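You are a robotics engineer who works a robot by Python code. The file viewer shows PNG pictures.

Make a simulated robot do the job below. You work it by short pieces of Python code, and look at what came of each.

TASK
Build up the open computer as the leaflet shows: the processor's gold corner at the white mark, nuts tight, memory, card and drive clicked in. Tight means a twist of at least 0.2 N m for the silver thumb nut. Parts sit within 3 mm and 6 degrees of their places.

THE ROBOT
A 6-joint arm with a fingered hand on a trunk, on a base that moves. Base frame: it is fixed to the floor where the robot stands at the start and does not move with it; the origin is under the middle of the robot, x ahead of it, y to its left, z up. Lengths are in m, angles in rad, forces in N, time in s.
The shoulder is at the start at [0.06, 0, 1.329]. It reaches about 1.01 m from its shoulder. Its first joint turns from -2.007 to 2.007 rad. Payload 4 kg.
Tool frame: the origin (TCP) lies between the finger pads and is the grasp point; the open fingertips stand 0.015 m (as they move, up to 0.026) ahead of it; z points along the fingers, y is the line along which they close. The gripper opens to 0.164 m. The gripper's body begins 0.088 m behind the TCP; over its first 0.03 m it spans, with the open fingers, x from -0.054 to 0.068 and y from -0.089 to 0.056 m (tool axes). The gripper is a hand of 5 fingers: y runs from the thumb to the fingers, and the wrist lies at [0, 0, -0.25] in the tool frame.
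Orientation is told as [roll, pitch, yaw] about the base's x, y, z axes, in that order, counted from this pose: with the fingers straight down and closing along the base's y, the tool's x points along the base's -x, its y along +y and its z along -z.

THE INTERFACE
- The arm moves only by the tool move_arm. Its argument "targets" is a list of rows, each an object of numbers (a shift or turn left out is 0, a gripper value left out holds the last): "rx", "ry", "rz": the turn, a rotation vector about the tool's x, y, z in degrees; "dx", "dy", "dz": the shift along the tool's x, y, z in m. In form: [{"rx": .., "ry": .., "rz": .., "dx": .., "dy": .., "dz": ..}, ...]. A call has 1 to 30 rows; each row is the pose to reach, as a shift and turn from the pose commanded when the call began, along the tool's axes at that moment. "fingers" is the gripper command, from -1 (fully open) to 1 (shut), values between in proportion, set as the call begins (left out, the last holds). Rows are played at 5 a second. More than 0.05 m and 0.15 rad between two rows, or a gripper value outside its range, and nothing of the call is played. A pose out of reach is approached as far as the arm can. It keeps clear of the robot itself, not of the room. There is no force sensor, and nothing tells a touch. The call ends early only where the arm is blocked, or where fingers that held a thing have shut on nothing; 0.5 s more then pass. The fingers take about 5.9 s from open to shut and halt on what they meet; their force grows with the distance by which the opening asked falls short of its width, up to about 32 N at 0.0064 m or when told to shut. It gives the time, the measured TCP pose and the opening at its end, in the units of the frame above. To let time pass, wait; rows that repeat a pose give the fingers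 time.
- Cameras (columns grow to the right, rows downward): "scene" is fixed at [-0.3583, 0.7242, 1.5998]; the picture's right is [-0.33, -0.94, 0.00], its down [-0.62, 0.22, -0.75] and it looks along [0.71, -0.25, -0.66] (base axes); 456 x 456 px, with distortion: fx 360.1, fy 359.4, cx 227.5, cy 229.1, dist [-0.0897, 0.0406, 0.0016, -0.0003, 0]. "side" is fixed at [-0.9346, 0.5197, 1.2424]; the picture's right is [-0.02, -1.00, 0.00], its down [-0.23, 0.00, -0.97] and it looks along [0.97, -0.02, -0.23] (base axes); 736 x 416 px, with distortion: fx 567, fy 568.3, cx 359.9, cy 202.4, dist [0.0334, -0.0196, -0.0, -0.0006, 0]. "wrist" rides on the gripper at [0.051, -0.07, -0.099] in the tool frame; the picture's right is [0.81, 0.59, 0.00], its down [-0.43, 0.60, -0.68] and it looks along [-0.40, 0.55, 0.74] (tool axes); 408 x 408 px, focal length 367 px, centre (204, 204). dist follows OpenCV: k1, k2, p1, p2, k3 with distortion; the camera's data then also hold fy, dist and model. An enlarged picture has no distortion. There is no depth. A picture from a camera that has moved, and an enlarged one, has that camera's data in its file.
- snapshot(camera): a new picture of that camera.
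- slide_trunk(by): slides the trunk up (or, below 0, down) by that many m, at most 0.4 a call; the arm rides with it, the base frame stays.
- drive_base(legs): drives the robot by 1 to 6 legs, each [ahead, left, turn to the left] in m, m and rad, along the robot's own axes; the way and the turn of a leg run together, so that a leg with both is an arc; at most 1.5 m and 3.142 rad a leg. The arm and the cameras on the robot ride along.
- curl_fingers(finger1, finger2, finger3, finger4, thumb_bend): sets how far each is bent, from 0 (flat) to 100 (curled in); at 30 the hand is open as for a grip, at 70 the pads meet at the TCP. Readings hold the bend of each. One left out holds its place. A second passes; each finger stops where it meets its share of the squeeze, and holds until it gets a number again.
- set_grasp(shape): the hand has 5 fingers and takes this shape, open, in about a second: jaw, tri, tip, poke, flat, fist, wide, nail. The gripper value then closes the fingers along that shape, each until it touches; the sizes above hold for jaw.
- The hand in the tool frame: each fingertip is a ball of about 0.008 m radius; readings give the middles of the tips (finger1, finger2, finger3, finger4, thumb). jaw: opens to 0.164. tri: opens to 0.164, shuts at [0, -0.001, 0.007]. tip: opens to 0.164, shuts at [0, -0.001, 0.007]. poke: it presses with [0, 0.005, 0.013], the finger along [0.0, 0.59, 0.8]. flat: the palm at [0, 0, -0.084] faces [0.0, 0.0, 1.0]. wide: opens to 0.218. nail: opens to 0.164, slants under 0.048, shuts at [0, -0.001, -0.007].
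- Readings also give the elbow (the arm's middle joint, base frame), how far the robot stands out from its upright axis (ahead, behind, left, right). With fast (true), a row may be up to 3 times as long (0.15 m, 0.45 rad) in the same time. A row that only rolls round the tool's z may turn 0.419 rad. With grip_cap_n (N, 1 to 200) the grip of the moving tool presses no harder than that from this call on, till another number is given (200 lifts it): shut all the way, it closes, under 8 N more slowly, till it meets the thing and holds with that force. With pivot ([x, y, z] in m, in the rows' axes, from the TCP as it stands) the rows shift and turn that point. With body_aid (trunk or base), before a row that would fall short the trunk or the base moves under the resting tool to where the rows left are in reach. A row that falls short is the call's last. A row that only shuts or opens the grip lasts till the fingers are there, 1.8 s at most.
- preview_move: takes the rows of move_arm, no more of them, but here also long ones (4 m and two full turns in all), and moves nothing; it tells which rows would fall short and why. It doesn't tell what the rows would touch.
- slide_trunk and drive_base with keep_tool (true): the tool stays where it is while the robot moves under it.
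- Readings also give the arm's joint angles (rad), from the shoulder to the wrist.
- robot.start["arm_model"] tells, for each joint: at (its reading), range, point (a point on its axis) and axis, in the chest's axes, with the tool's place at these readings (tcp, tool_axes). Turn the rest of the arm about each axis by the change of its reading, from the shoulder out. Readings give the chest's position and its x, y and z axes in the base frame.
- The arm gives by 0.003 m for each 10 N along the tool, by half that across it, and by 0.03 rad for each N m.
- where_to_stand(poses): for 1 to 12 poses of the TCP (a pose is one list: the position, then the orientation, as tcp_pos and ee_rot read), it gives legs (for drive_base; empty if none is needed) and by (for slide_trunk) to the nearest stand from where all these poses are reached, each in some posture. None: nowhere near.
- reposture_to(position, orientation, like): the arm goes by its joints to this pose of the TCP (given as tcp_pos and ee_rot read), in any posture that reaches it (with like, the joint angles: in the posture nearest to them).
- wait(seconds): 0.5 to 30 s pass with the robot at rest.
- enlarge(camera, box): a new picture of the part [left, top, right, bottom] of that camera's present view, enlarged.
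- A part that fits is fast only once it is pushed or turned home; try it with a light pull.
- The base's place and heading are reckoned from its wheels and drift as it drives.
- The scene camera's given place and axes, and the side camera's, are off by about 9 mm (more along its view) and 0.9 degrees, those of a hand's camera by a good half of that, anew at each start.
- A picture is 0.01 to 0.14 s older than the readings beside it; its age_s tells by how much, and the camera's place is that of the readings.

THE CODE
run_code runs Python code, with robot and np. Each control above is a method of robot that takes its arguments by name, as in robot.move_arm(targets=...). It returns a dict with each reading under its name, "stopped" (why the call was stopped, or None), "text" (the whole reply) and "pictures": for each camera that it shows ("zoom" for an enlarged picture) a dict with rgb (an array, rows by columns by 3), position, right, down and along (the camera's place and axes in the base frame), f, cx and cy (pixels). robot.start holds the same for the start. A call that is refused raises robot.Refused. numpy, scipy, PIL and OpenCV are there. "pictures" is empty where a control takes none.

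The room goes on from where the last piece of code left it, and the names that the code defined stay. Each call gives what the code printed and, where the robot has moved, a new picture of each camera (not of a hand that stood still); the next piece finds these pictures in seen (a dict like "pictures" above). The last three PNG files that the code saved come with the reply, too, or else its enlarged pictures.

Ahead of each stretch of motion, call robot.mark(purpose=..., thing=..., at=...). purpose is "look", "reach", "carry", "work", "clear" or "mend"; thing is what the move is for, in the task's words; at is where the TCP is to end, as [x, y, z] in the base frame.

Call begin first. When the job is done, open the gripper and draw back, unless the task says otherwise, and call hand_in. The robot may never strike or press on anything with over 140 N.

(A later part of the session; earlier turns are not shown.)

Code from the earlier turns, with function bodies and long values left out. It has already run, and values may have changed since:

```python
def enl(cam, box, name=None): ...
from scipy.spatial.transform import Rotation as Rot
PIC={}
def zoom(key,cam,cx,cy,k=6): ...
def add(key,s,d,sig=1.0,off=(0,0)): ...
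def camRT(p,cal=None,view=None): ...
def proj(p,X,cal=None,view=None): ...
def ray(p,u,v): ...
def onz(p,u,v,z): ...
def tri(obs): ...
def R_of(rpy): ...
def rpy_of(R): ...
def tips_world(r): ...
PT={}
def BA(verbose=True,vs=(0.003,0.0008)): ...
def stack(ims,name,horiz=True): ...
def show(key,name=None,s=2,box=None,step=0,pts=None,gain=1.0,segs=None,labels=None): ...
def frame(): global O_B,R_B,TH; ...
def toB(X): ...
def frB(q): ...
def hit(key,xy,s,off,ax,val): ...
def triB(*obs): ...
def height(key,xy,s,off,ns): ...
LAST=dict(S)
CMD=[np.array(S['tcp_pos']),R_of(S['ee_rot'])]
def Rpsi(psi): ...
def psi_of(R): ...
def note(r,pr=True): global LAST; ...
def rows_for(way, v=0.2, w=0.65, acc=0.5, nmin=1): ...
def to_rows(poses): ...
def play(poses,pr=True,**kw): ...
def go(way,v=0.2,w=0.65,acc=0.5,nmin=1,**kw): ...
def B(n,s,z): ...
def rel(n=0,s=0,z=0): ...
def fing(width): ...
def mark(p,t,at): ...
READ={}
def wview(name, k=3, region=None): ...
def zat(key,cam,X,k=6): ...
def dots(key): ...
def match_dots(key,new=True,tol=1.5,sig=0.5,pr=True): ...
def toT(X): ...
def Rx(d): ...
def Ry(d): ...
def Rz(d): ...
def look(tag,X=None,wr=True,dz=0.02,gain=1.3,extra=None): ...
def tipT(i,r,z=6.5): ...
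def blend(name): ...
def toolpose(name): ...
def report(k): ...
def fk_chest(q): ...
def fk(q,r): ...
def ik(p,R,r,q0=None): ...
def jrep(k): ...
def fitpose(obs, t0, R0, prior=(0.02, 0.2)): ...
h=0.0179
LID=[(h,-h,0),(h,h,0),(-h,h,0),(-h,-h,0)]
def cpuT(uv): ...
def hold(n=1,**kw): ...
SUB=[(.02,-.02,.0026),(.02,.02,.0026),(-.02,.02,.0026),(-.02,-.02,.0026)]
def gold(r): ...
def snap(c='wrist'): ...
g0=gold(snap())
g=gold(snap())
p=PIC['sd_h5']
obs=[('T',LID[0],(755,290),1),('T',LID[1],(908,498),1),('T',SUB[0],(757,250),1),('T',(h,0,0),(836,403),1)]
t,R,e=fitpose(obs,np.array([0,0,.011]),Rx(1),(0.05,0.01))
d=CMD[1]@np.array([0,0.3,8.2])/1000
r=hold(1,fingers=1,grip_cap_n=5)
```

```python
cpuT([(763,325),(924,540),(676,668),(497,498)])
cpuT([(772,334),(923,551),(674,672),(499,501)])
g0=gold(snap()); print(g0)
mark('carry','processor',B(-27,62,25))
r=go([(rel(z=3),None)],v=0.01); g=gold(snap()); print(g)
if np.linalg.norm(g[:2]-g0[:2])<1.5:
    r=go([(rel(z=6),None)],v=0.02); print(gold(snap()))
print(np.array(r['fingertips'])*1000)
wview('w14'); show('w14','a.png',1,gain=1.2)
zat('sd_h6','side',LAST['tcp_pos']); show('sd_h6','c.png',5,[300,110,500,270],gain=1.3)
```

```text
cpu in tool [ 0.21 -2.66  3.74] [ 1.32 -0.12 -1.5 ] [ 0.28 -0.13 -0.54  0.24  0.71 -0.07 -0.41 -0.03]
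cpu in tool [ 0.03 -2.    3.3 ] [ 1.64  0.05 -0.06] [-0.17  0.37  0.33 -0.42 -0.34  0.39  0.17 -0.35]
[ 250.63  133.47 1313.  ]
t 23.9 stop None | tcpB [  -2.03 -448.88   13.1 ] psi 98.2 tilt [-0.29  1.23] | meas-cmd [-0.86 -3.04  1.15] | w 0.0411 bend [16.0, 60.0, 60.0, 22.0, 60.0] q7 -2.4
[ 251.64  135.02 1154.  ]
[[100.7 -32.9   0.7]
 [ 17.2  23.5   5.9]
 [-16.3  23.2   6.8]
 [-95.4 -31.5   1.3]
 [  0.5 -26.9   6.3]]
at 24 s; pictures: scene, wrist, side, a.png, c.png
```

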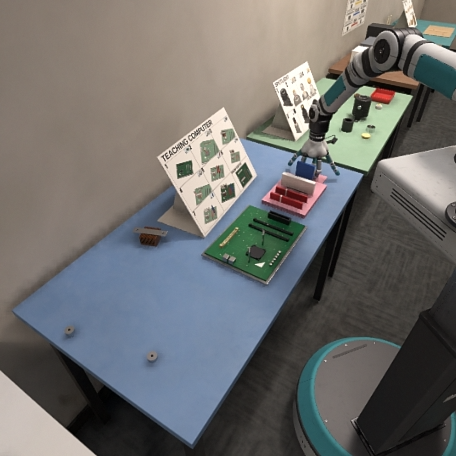

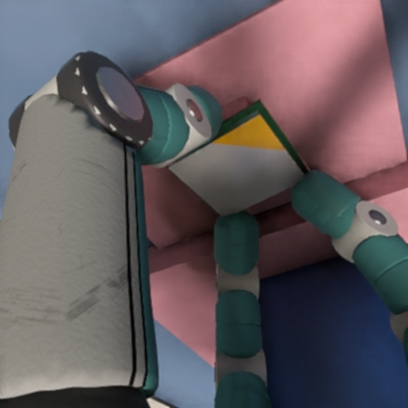

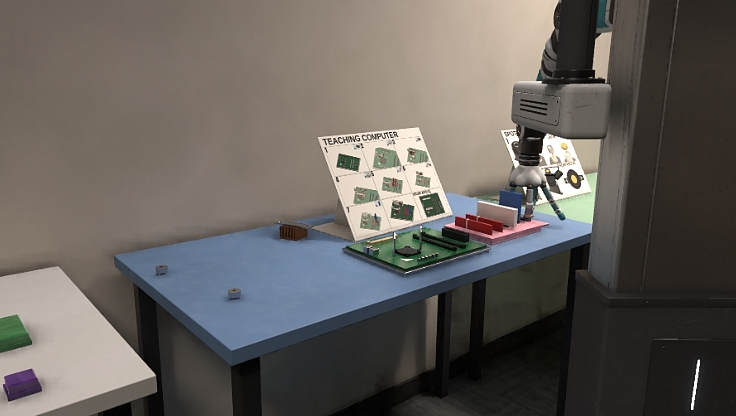

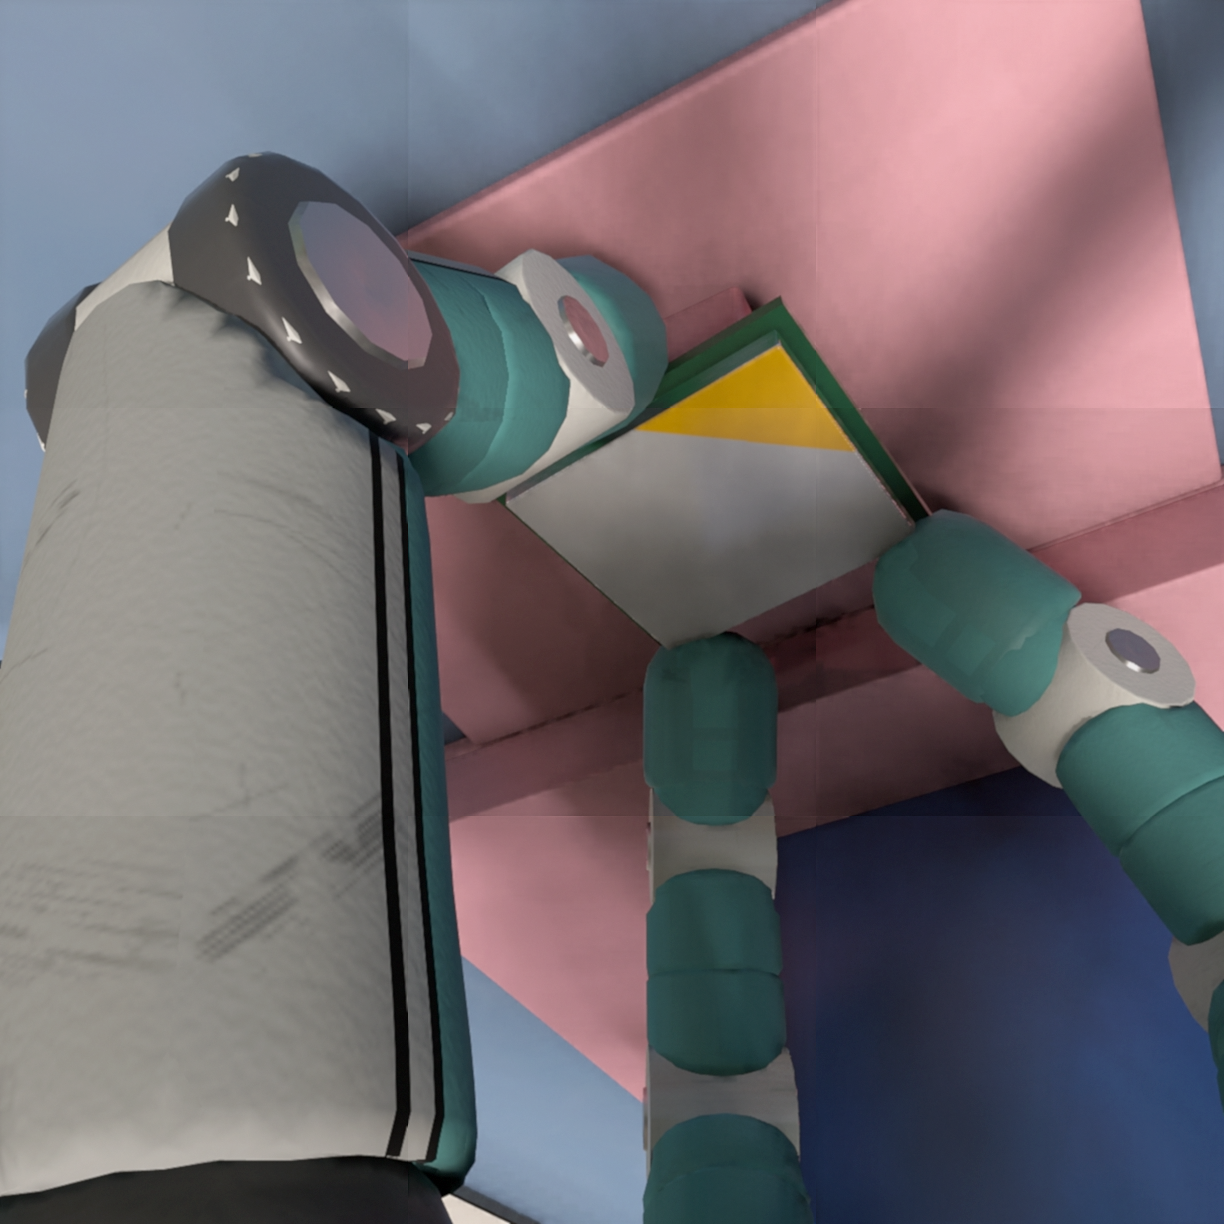

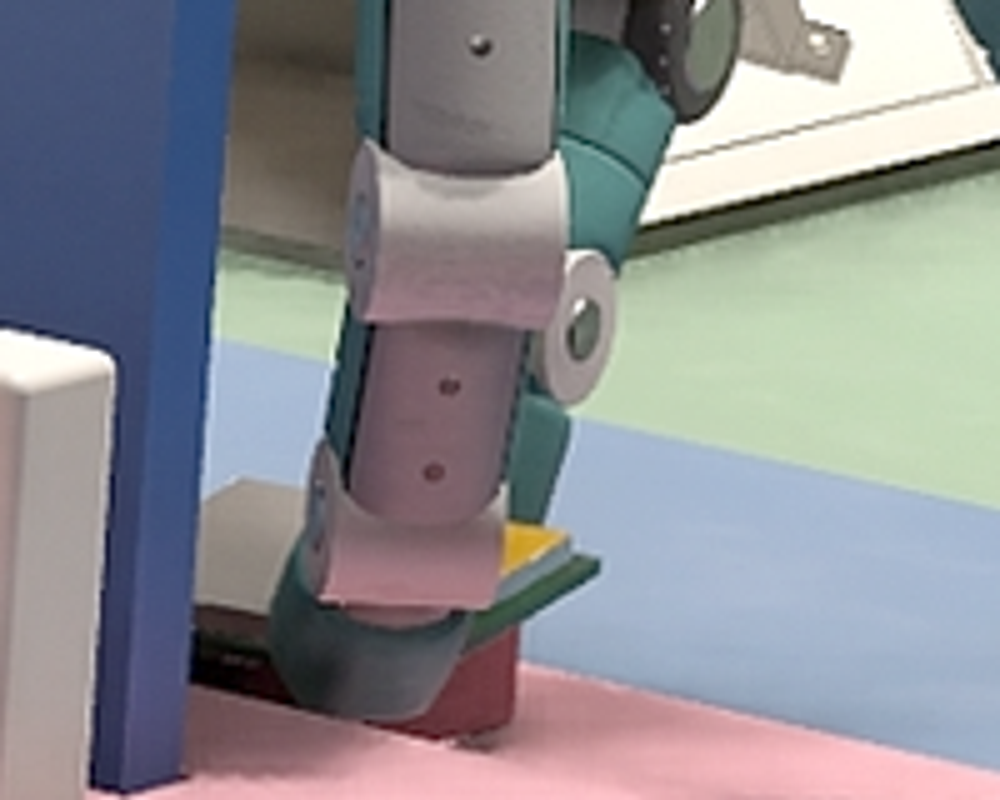

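```python
for k in ['w7','w14','w6','w8']: blend(k)
add('w3',1,dict(zip(['C0','C1','C2','C3'],[(779,317),(924,535),(679,655),(509,479)])),1.3)
sd=BA(False); frame()
print(triB(('w3',(712,298),1,(0,0)),('sd_t',(537,392),7,(505,180))))
print(triB(('w14',(737,287),1,(0,0)),('sd_t',(537,392),7,(505,180))))
print(triB(('w7',(714,321),1,(0,0)),('sd_t',(537,392),7,(505,180))))
print('other corner',hit('w3',(524,410),1,(0,0),2,-12.5),hit('w8',(517,408),1,(0,0),2,-12.5))
for n in ['tE','tF','tC','tD','C0','C2']: print(n,toB(PT[n])*1000)
cpuT([(779,344),(914,526),(668,648),(508,502)])
stack([show('w3',None,3,[440,250,800,480],gain=1.4),show('w8',None,3,[440,250,800,480],gain=1.4)],'a.png',False)
show('sd_t','b.png',10,[505,180,625,255],gain=2)
```

```text
[ -12.91 -466.66  -11.75]
[ -12.55 -466.26  -11.51]
[ -12.7  -466.47  -11.63]
other corner [  14.93 -464.66  -12.5 ] [  13.34 -465.93  -12.5 ]
tE [ -59.26 -488.9   -12.91]
tF [  59.27 -488.97  -11.7 ]
tC [ -84.68 -408.96    1.67]
tD [  84.71 -409.06    1.68]
C0 [ -20.95 -469.51    4.65]
C2 [  11.32 -430.63    4.64]
cpu in tool [-0.36 -0.67  6.96] [ 9.75 -0.51  1.09] [ 0.82 -1.63 -2.    2.18  2.46 -1.52 -1.13  1.08]
at 24 s; pictures: a.png, b.png
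```

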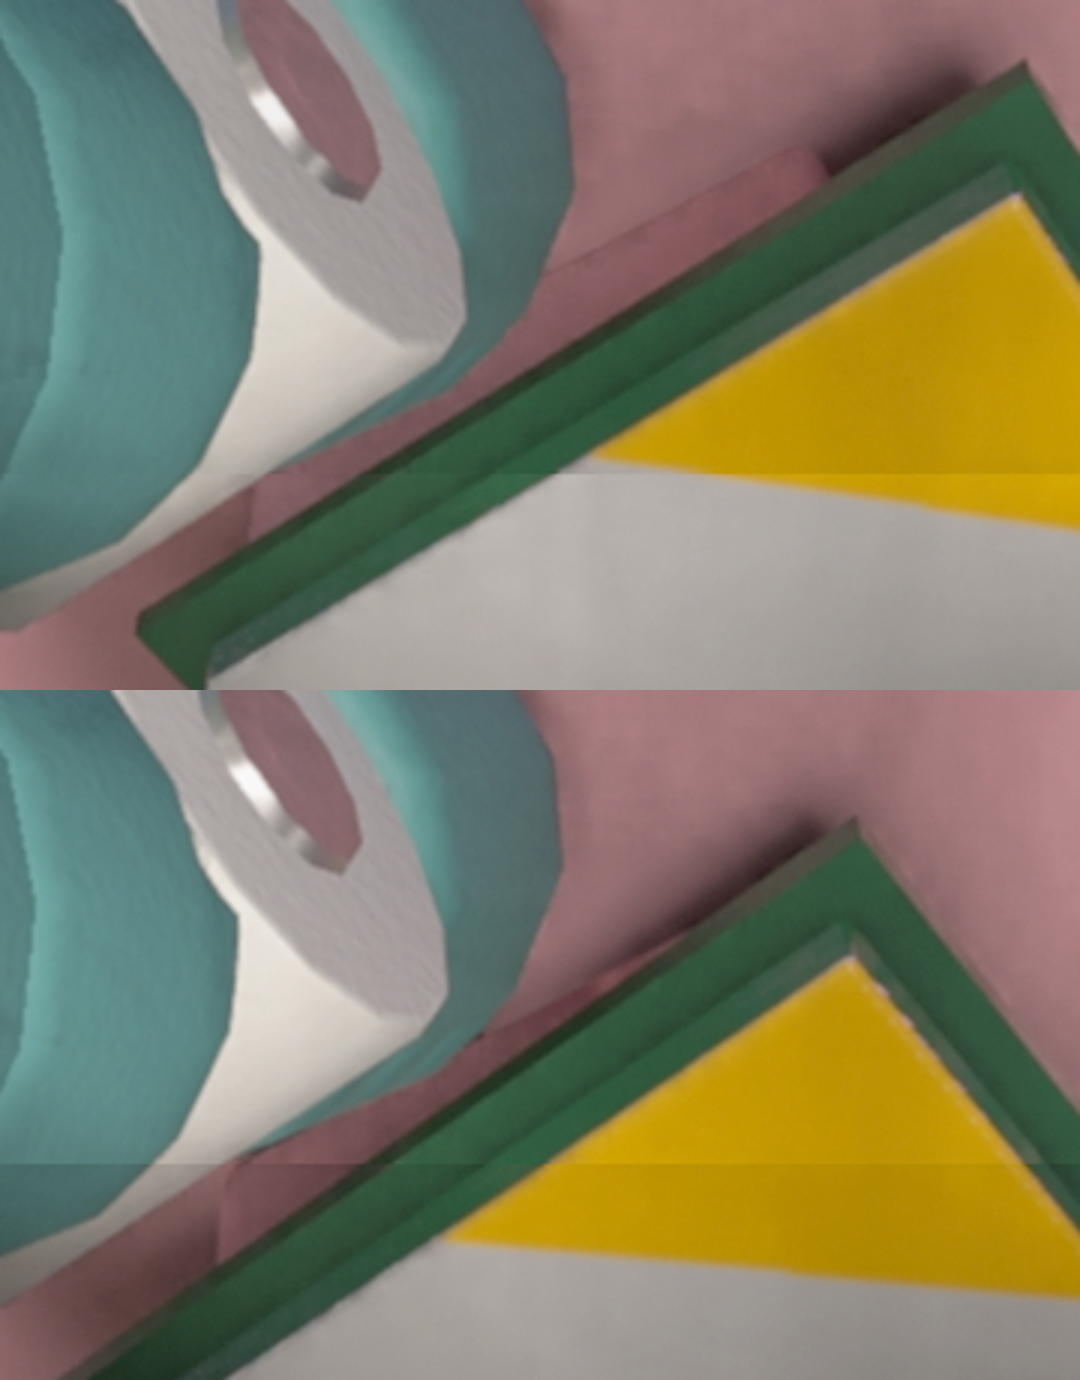

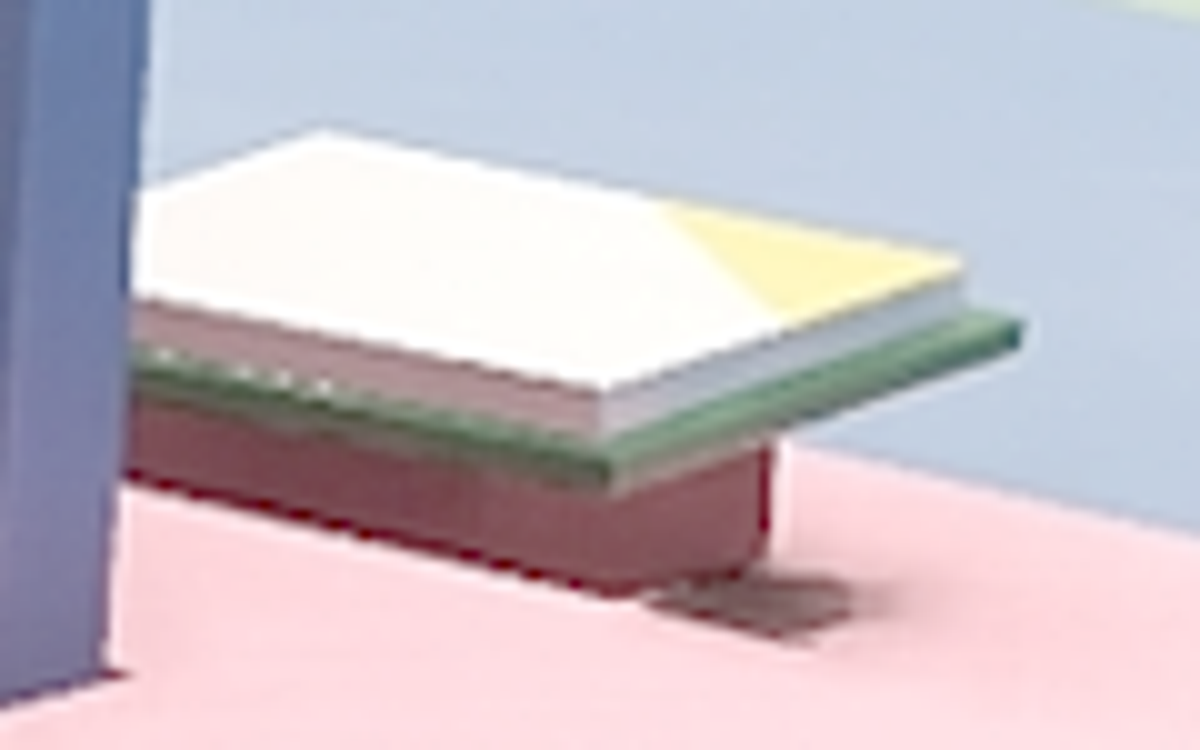

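```python
mark('mend','processor',B(0,-478,30))
go([(rel(n=0.5,s=-6.5,z=-1),Rpsi(91.5)@Rx(-1.0))],v=0.02)
r=hold(1,fingers=fing(0.052))
go([(rel(z=20),None),(rel(s=-24,z=26),Rpsi(91))],v=0.08)
note(robot.set_grasp(shape='nail')); print(np.array(LAST['fingertips'])*1000)
wview('w15'); show('w15','a.png',1,gain=1.2)
zat('sd_h6','side',LAST['tcp_pos']); show('sd_h6','c.png',2,gain=1.3)
```

```text
t 24.9 stop None | tcpB [  -1.16 -454.82   11.67] psi 91.6 tilt [-0.19  0.8 ] | meas-cmd [-0.41 -2.27  0.75] | w 0.0417 bend [16.0, 60.0, 60.0, 23.0, 60.0] q7 -2.29
t 26.4 stop None | tcpB [  -0.96 -455.87   10.67] psi 91.6 tilt [-0.19  0.8 ] | meas-cmd [-0.22 -3.31 -0.25] | w 0.052 bend [10.0, 58.0, 58.0, 11.0, 58.0] q7 -2.288
t 28.1 stop None | tcpB [  -0.07 -477.76   36.67] psi 91.1 tilt [-0.22 -0.23] | meas-cmd [ 0.67 -1.2  -0.25] | w 0.052 bend [10.0, 58.0, 57.0, 0.0, 58.0] q7 -2.285
t 29.0 stop None | tcpB [  -0.15 -477.7    36.57] psi 91.1 tilt [-0.22 -0.23] | meas-cmd [ 0.6  -1.14 -0.35] | w 0.1563 bend [10.0, 31.0, 31.0, 0.0, 32.0] q7 -2.285
[[ 107.7  -35.4   -6.4]
 [  50.9   70.6    7.5]
 [ -51.4   71.4    7.5]
 [-110.9  -36.8   -9. ]
 [   0.3  -88.7    6.6]]
at 29 s; pictures: scene, wrist, side, a.png, c.png
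```

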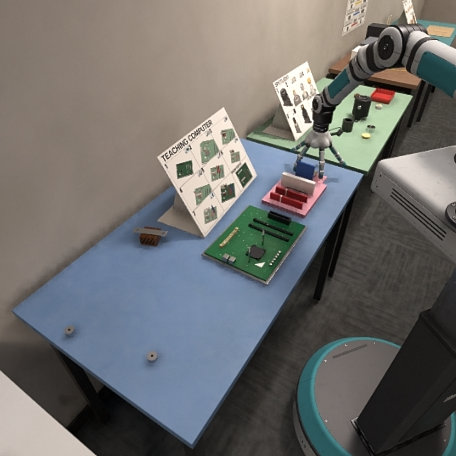

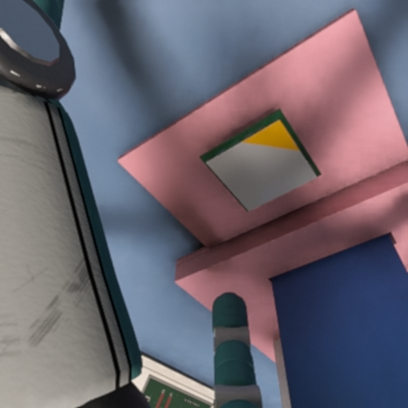

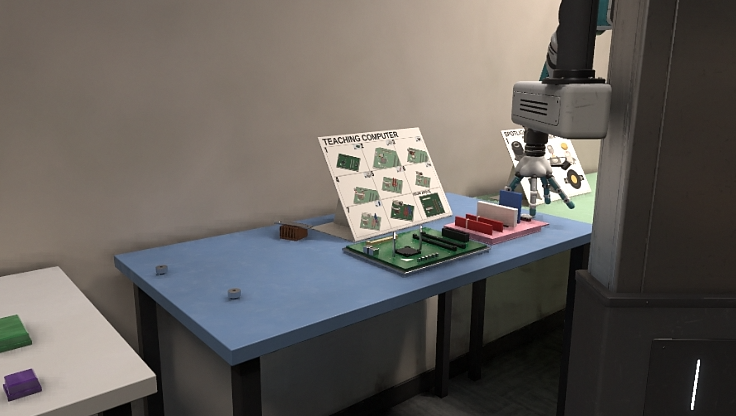

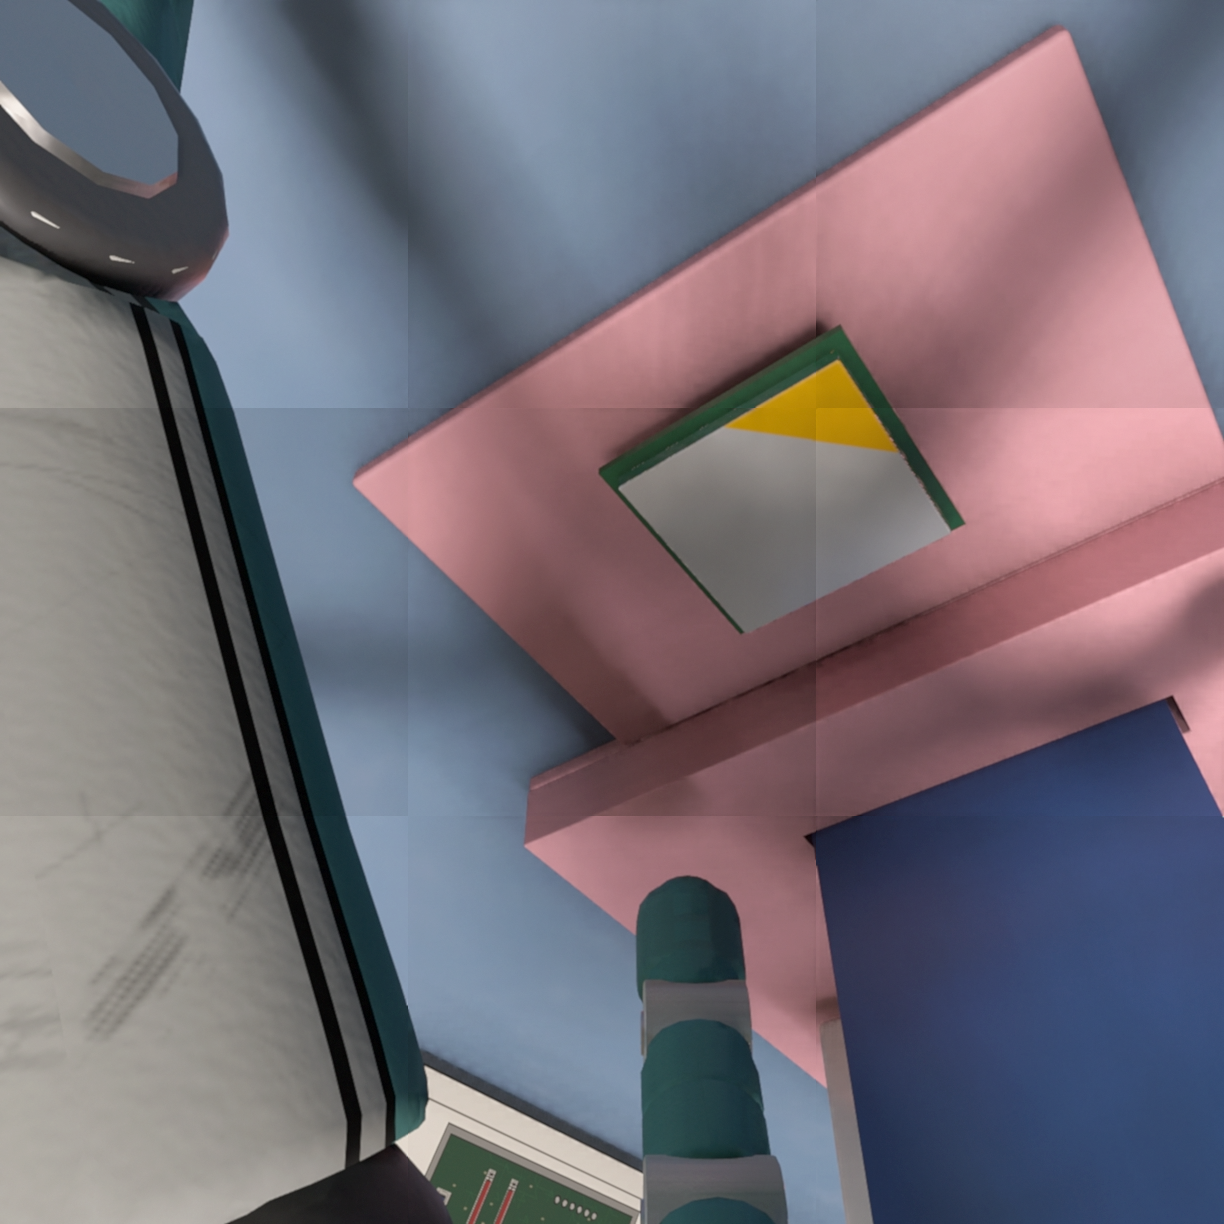

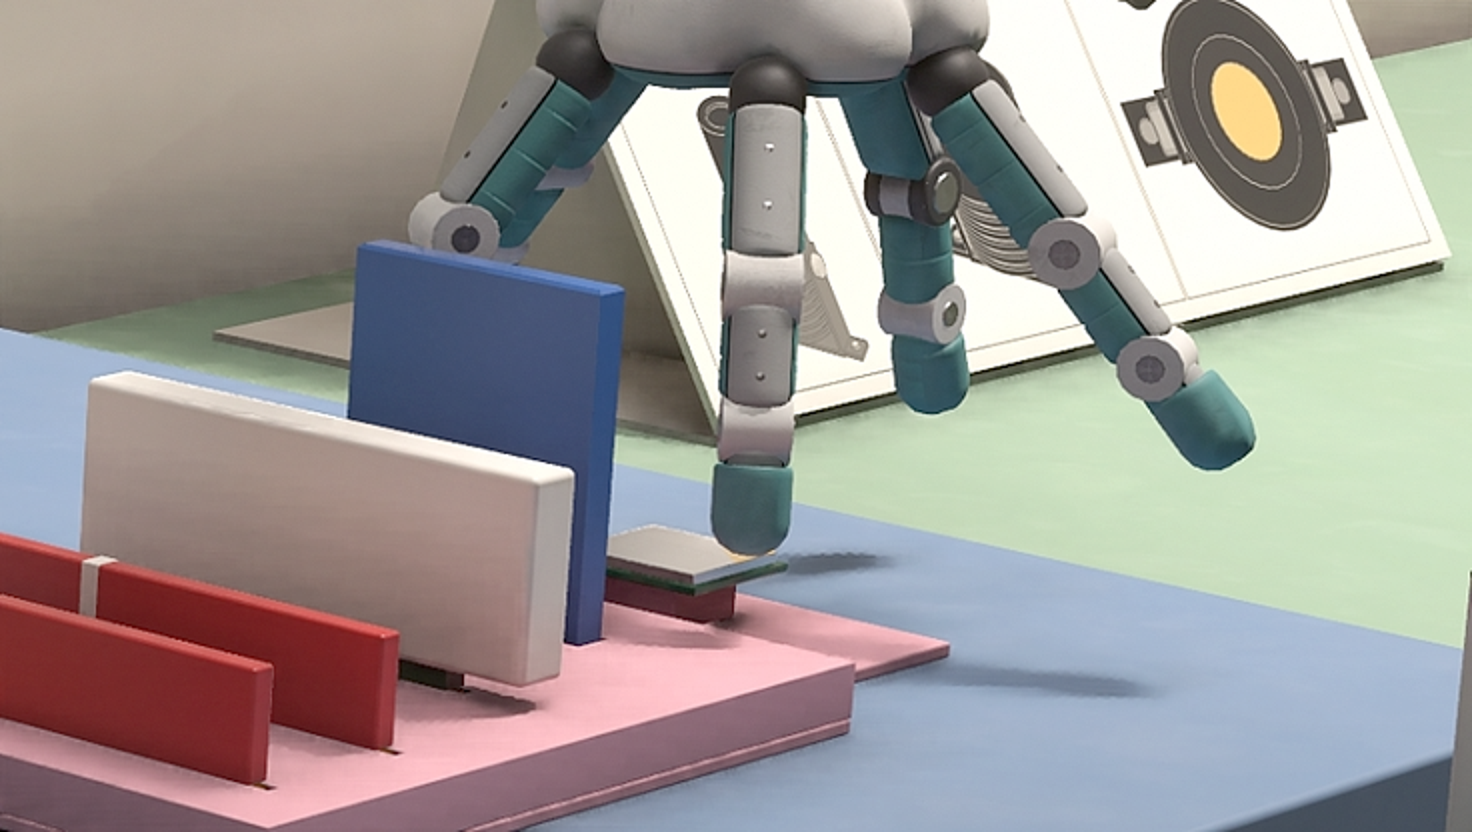

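```python
uv=[(837,361),(951,531),(748,634),(618,489)]; cpuT(uv)
add('w15',1,dict(tF=(354,481),tE=(1069,32),tD=(525,846)),2); blend('w15')
mark('reach','processor',B(0,-455,10))
r=go([(rel(s=12,z=-4),None)],nmin=20,fingers=fing(0.046)); print(np.array(r['fingertips'])*1000)
wview('w16'); show('w16','a.png',1,gain=1.2,pts=proj('T',np.array(r['fingertips'])))
zat('sd_h6','side',LAST['tcp_pos']); show('sd_h6','c.png',2,gain=1.3)
zat('sc_h6','scene',LAST['tcp_pos']); show('sc_h6','b.png',2,gain=1.3)
```

```text
cpu in tool [-0.45 21.94 32.03] [ 0.   -0.25 -0.4 ] [-0.25 -0.69  0.28  0.63 -0.52 -0.64  0.47  0.72]
t 35.7 stop None | tcpB [  -0.88 -467.04   33.07] psi 91.1 tilt [-0.22 -0.23] | meas-cmd [-0.14 -2.48  0.15] | w 0.0472 bend [0.0, 63.0, 63.0, 0.0, 52.0] q7 -2.271
[[ 113.4  -36.9  -10.7]
 [  17.8   25.1   -7. ]
 [ -18.8   25.1   -8. ]
 [-113.6  -37.1  -11.1]
 [  -0.5  -31.3   -6.6]]
at 36 s; pictures: scene, wrist, side, a.png, c.png, b.png
```

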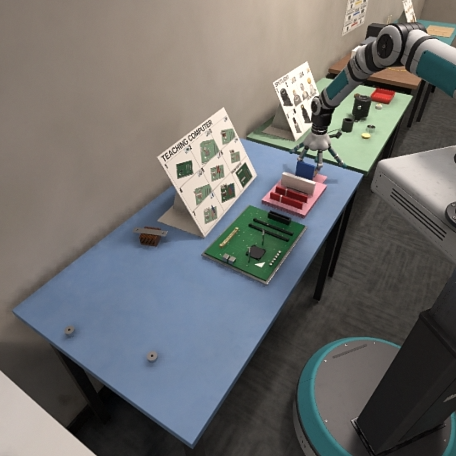

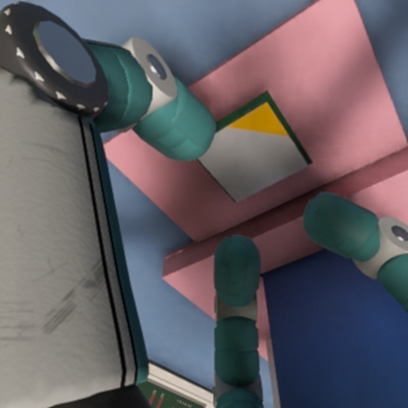

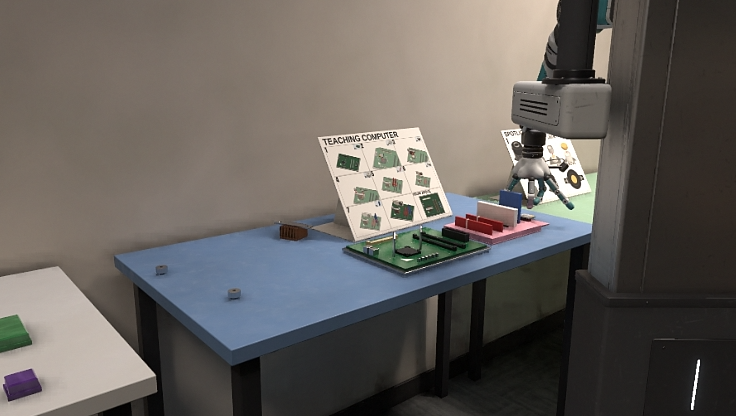

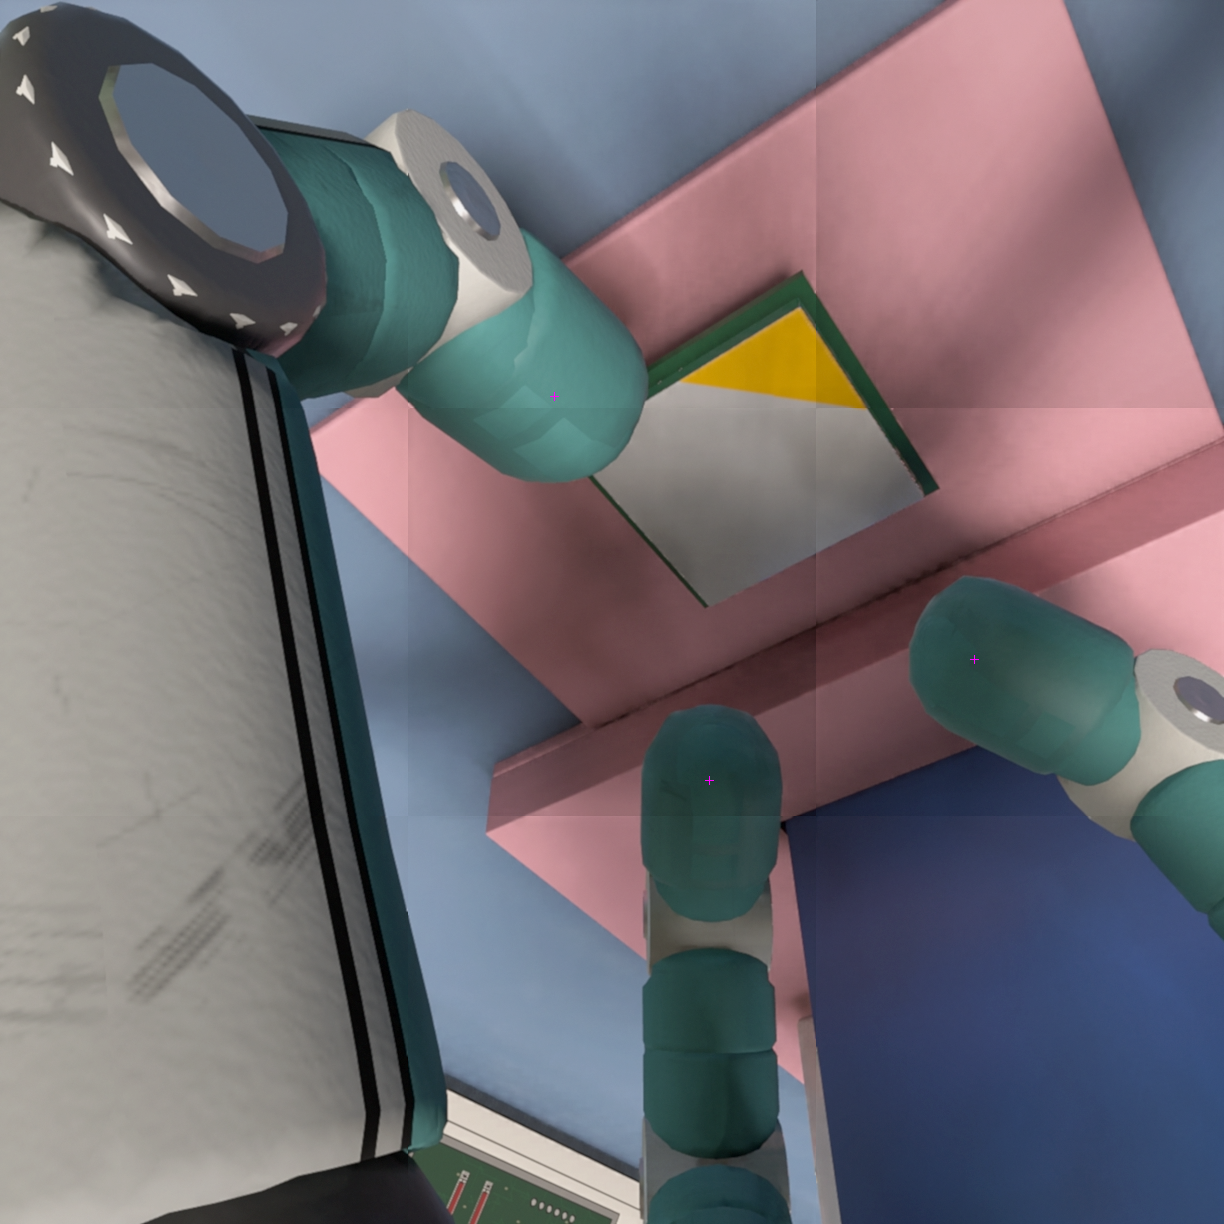

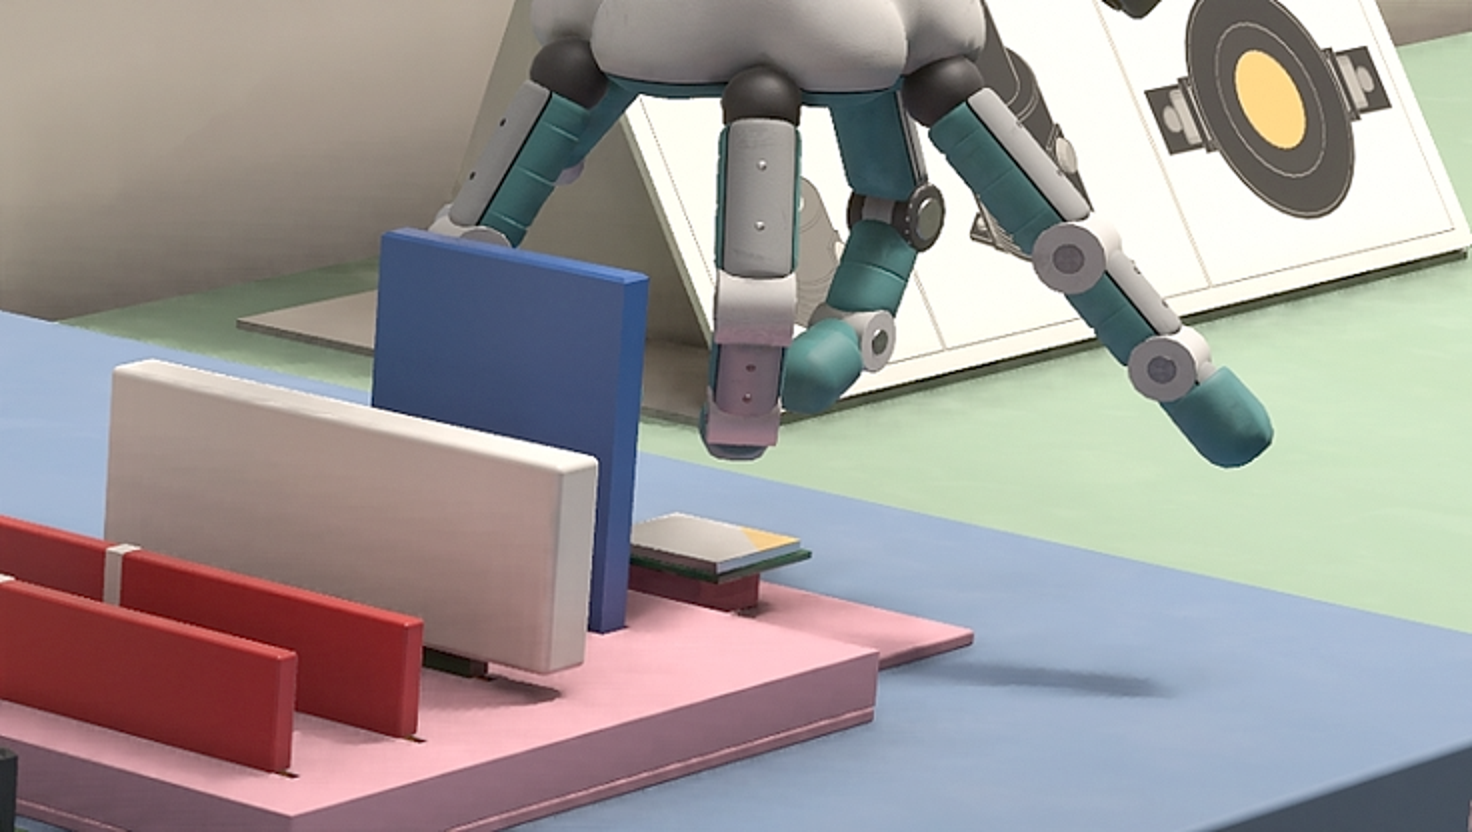

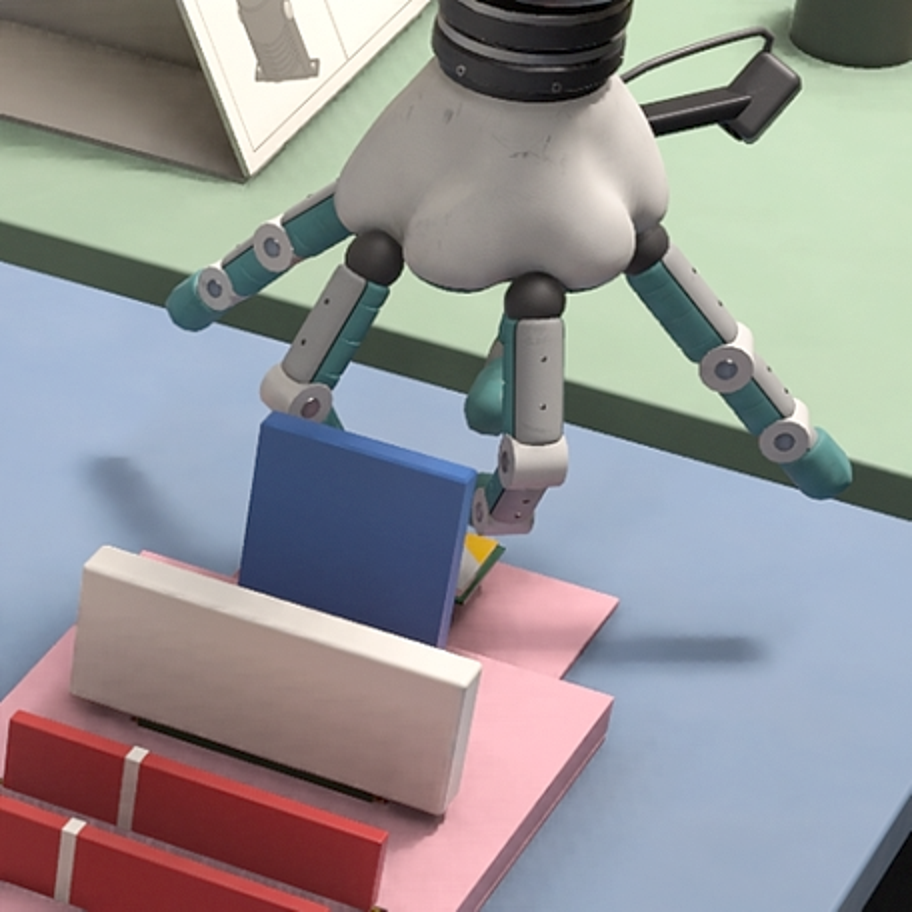

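```python
print('f3 mid',triB(('sc_h6',(310,405),2,(0,0)),('sd_h6',(478,262),2,(0,0))))
obs=[('T',LID[0],(799,308),1),('T',LID[1],(923,496),1),('T',LID[2],(709,606),1),('T',SUB[0],(801,275),1)]
t,R,e=fitpose(obs,np.array([0,0.01,.028]),Rx(0),(0.05,0.005)); print(t*1000,np.degrees(Rot.from_matrix(R).as_rotvec()),e)
```

```text
f3 mid [  32.21 -405.77   76.2 ]
[-0.29  9.91 27.79] [ 0.08 -0.08 -0.05] [-1.07 -0.7   0.01  0.55  0.2  -0.28  0.9   0.44]
at 36 s; pictures: none, as the robot has not moved
```

```python
d=CMD[1]@np.array([-0.3,12.7,32.7])/1000
go([(CMD[0]+d*[1,1,0.55],None),(CMD[0]+d,None)],v=0.04)
wview('w17')
r=hold(1,fingers=1,grip_cap_n=5); print(np.array(r['fingertips'])*1000)
wview('w18'); stack([show('w17',None,1,[300,250,1100,900],gain=1.2),show('w18',None,1,[300,250,1100,900],gain=1.2,pts=proj('T',np.array(r['fingertips'])))],'a.png')
zat('sd_h5','side',LAST['tcp_pos']); show('sd_h5','c.png',5,[300,90,500,250],gain=1.3)
```

```text
t 37.8 stop None | tcpB [  -0.3  -454.87    0.37] psi 91.1 tilt [-0.22 -0.23] | meas-cmd [ 0.37 -3.01  0.15] | w 0.0472 bend [0.0, 63.0, 63.0, 0.0, 52.0] q7 -2.255
t 39.1 stop None | tcpB [  -0.24 -454.79    0.77] psi 91.1 tilt [-0.22 -0.23] | meas-cmd [ 0.43 -2.94  0.55] | w 0.0385 bend [13.0, 66.0, 66.0, 14.0, 55.0] q7 -2.255
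[[ 103.   -34.8   -3.3]
 [  16.6   22.4   -8. ]
 [ -15.6   22.3   -8.1]
 [-105.   -33.4   -2.8]
 [   0.4  -28.4   -7.7]]
at 39 s; pictures: scene, wrist, side, a.png, c.png
```

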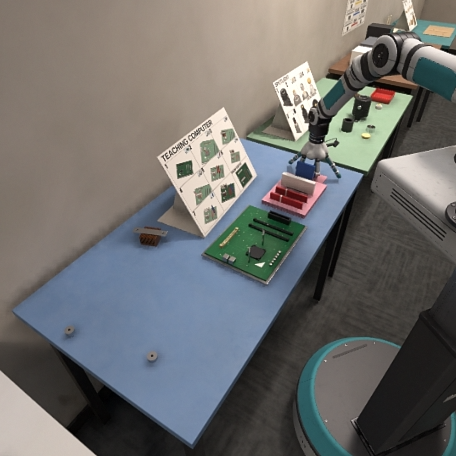

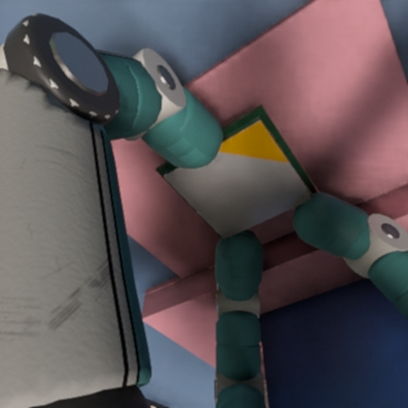

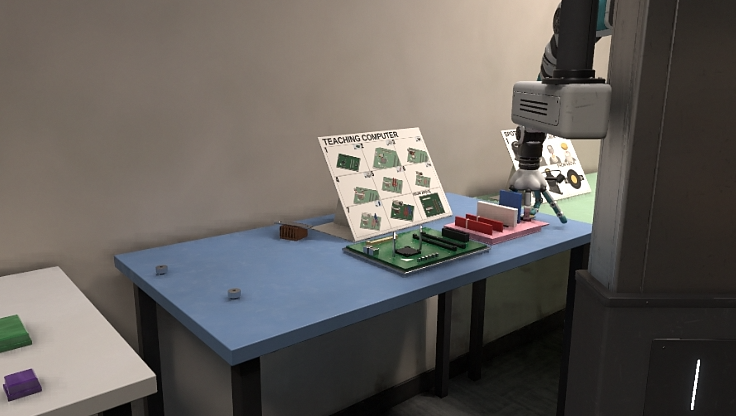

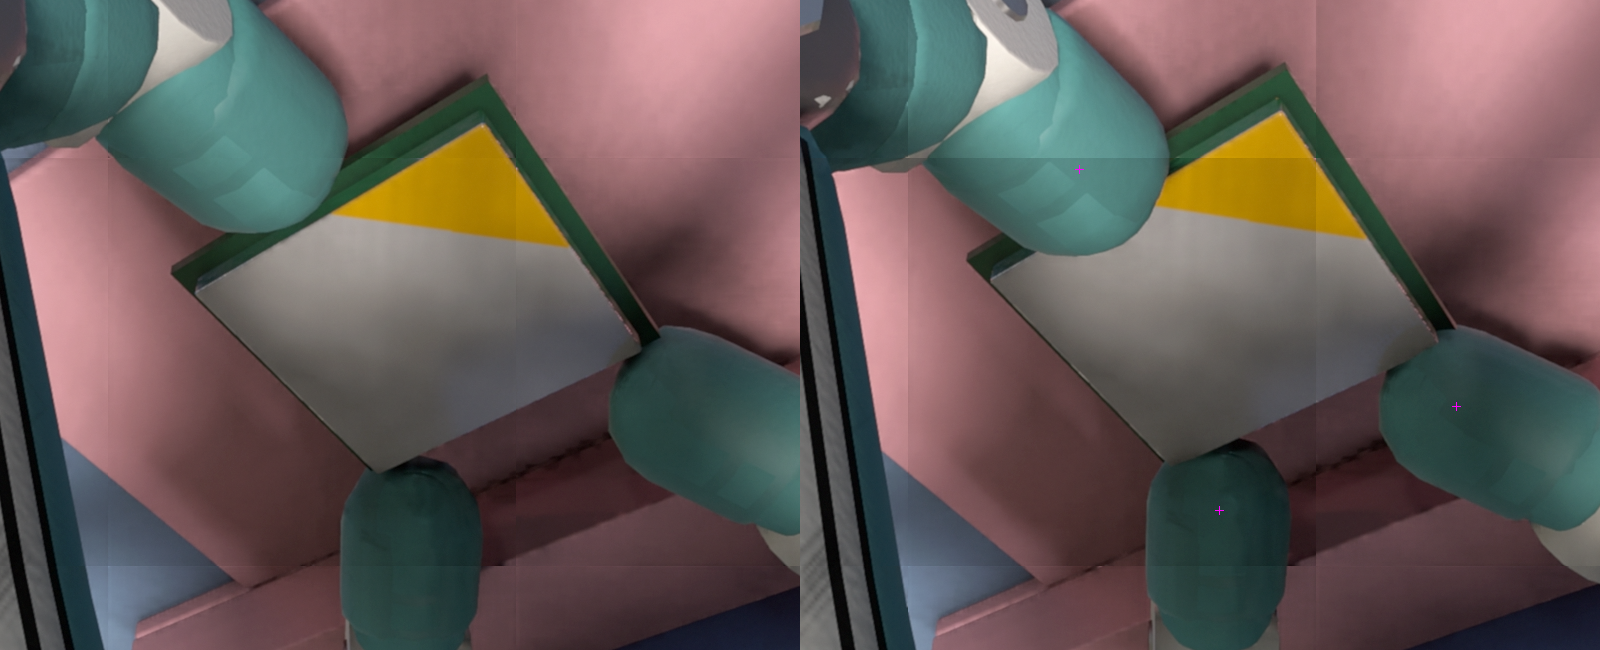

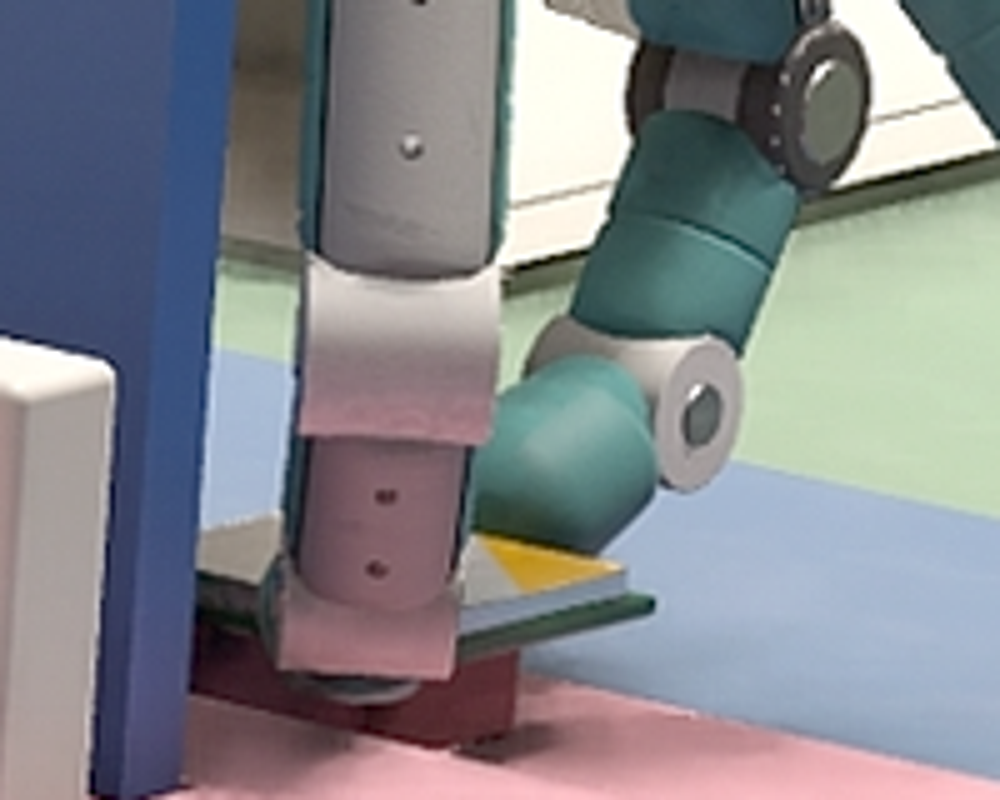

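```python
cpuT([(783,374),(941,602),(679,724),(495,541)])
cpuT([(782,362),(938,592),(671,714),(491,529)])
g0=gold(snap()); print(g0)
mark('carry','processor',B(-27,62,25))
r=go([(rel(z=5),None)],v=0.008); g=gold(snap()); print(g)
print(np.array(r['fingertips'])*1000)
wview('w19'); show('w19','a.png',1,gain=1.2)
zat('sd_h6','side',LAST['tcp_pos']); show('sd_h6','c.png',5,[300,90,500,250],gain=1.3)
```

```text
cpu in tool [ 0.27 -1.95 -5.08] [-0.83  0.31 -0.01] [-0.42 -0.49  0.65  0.31 -1.13 -0.49  0.83  0.68]
cpu in tool [ 0.63 -3.27 -4.75] [-0.15  0.18  0.78] [ 0.22 -0.66 -0.56  0.73  0.56 -0.58 -0.19  0.54]
[ 253.77  143.69 1439.  ]
t 40.4 stop None | tcpB [   0.93 -453.8     5.97] psi 91.1 tilt [-0.22 -0.23] | meas-cmd [ 1.6  -1.95  0.75] | w 0.0383 bend [16.0, 66.0, 66.0, 18.0, 55.0] q7 -2.253
[ 253.73  143.02 1438.  ]
[[101.2 -33.6  -0.7]
 [ 16.6  22.4  -8. ]
 [-16.5  22.2  -8.1]
 [-96.7 -32.1   2.7]
 [  0.4 -28.4  -7.7]]
at 40 s; pictures: scene, wrist, side, a.png, c.png
```

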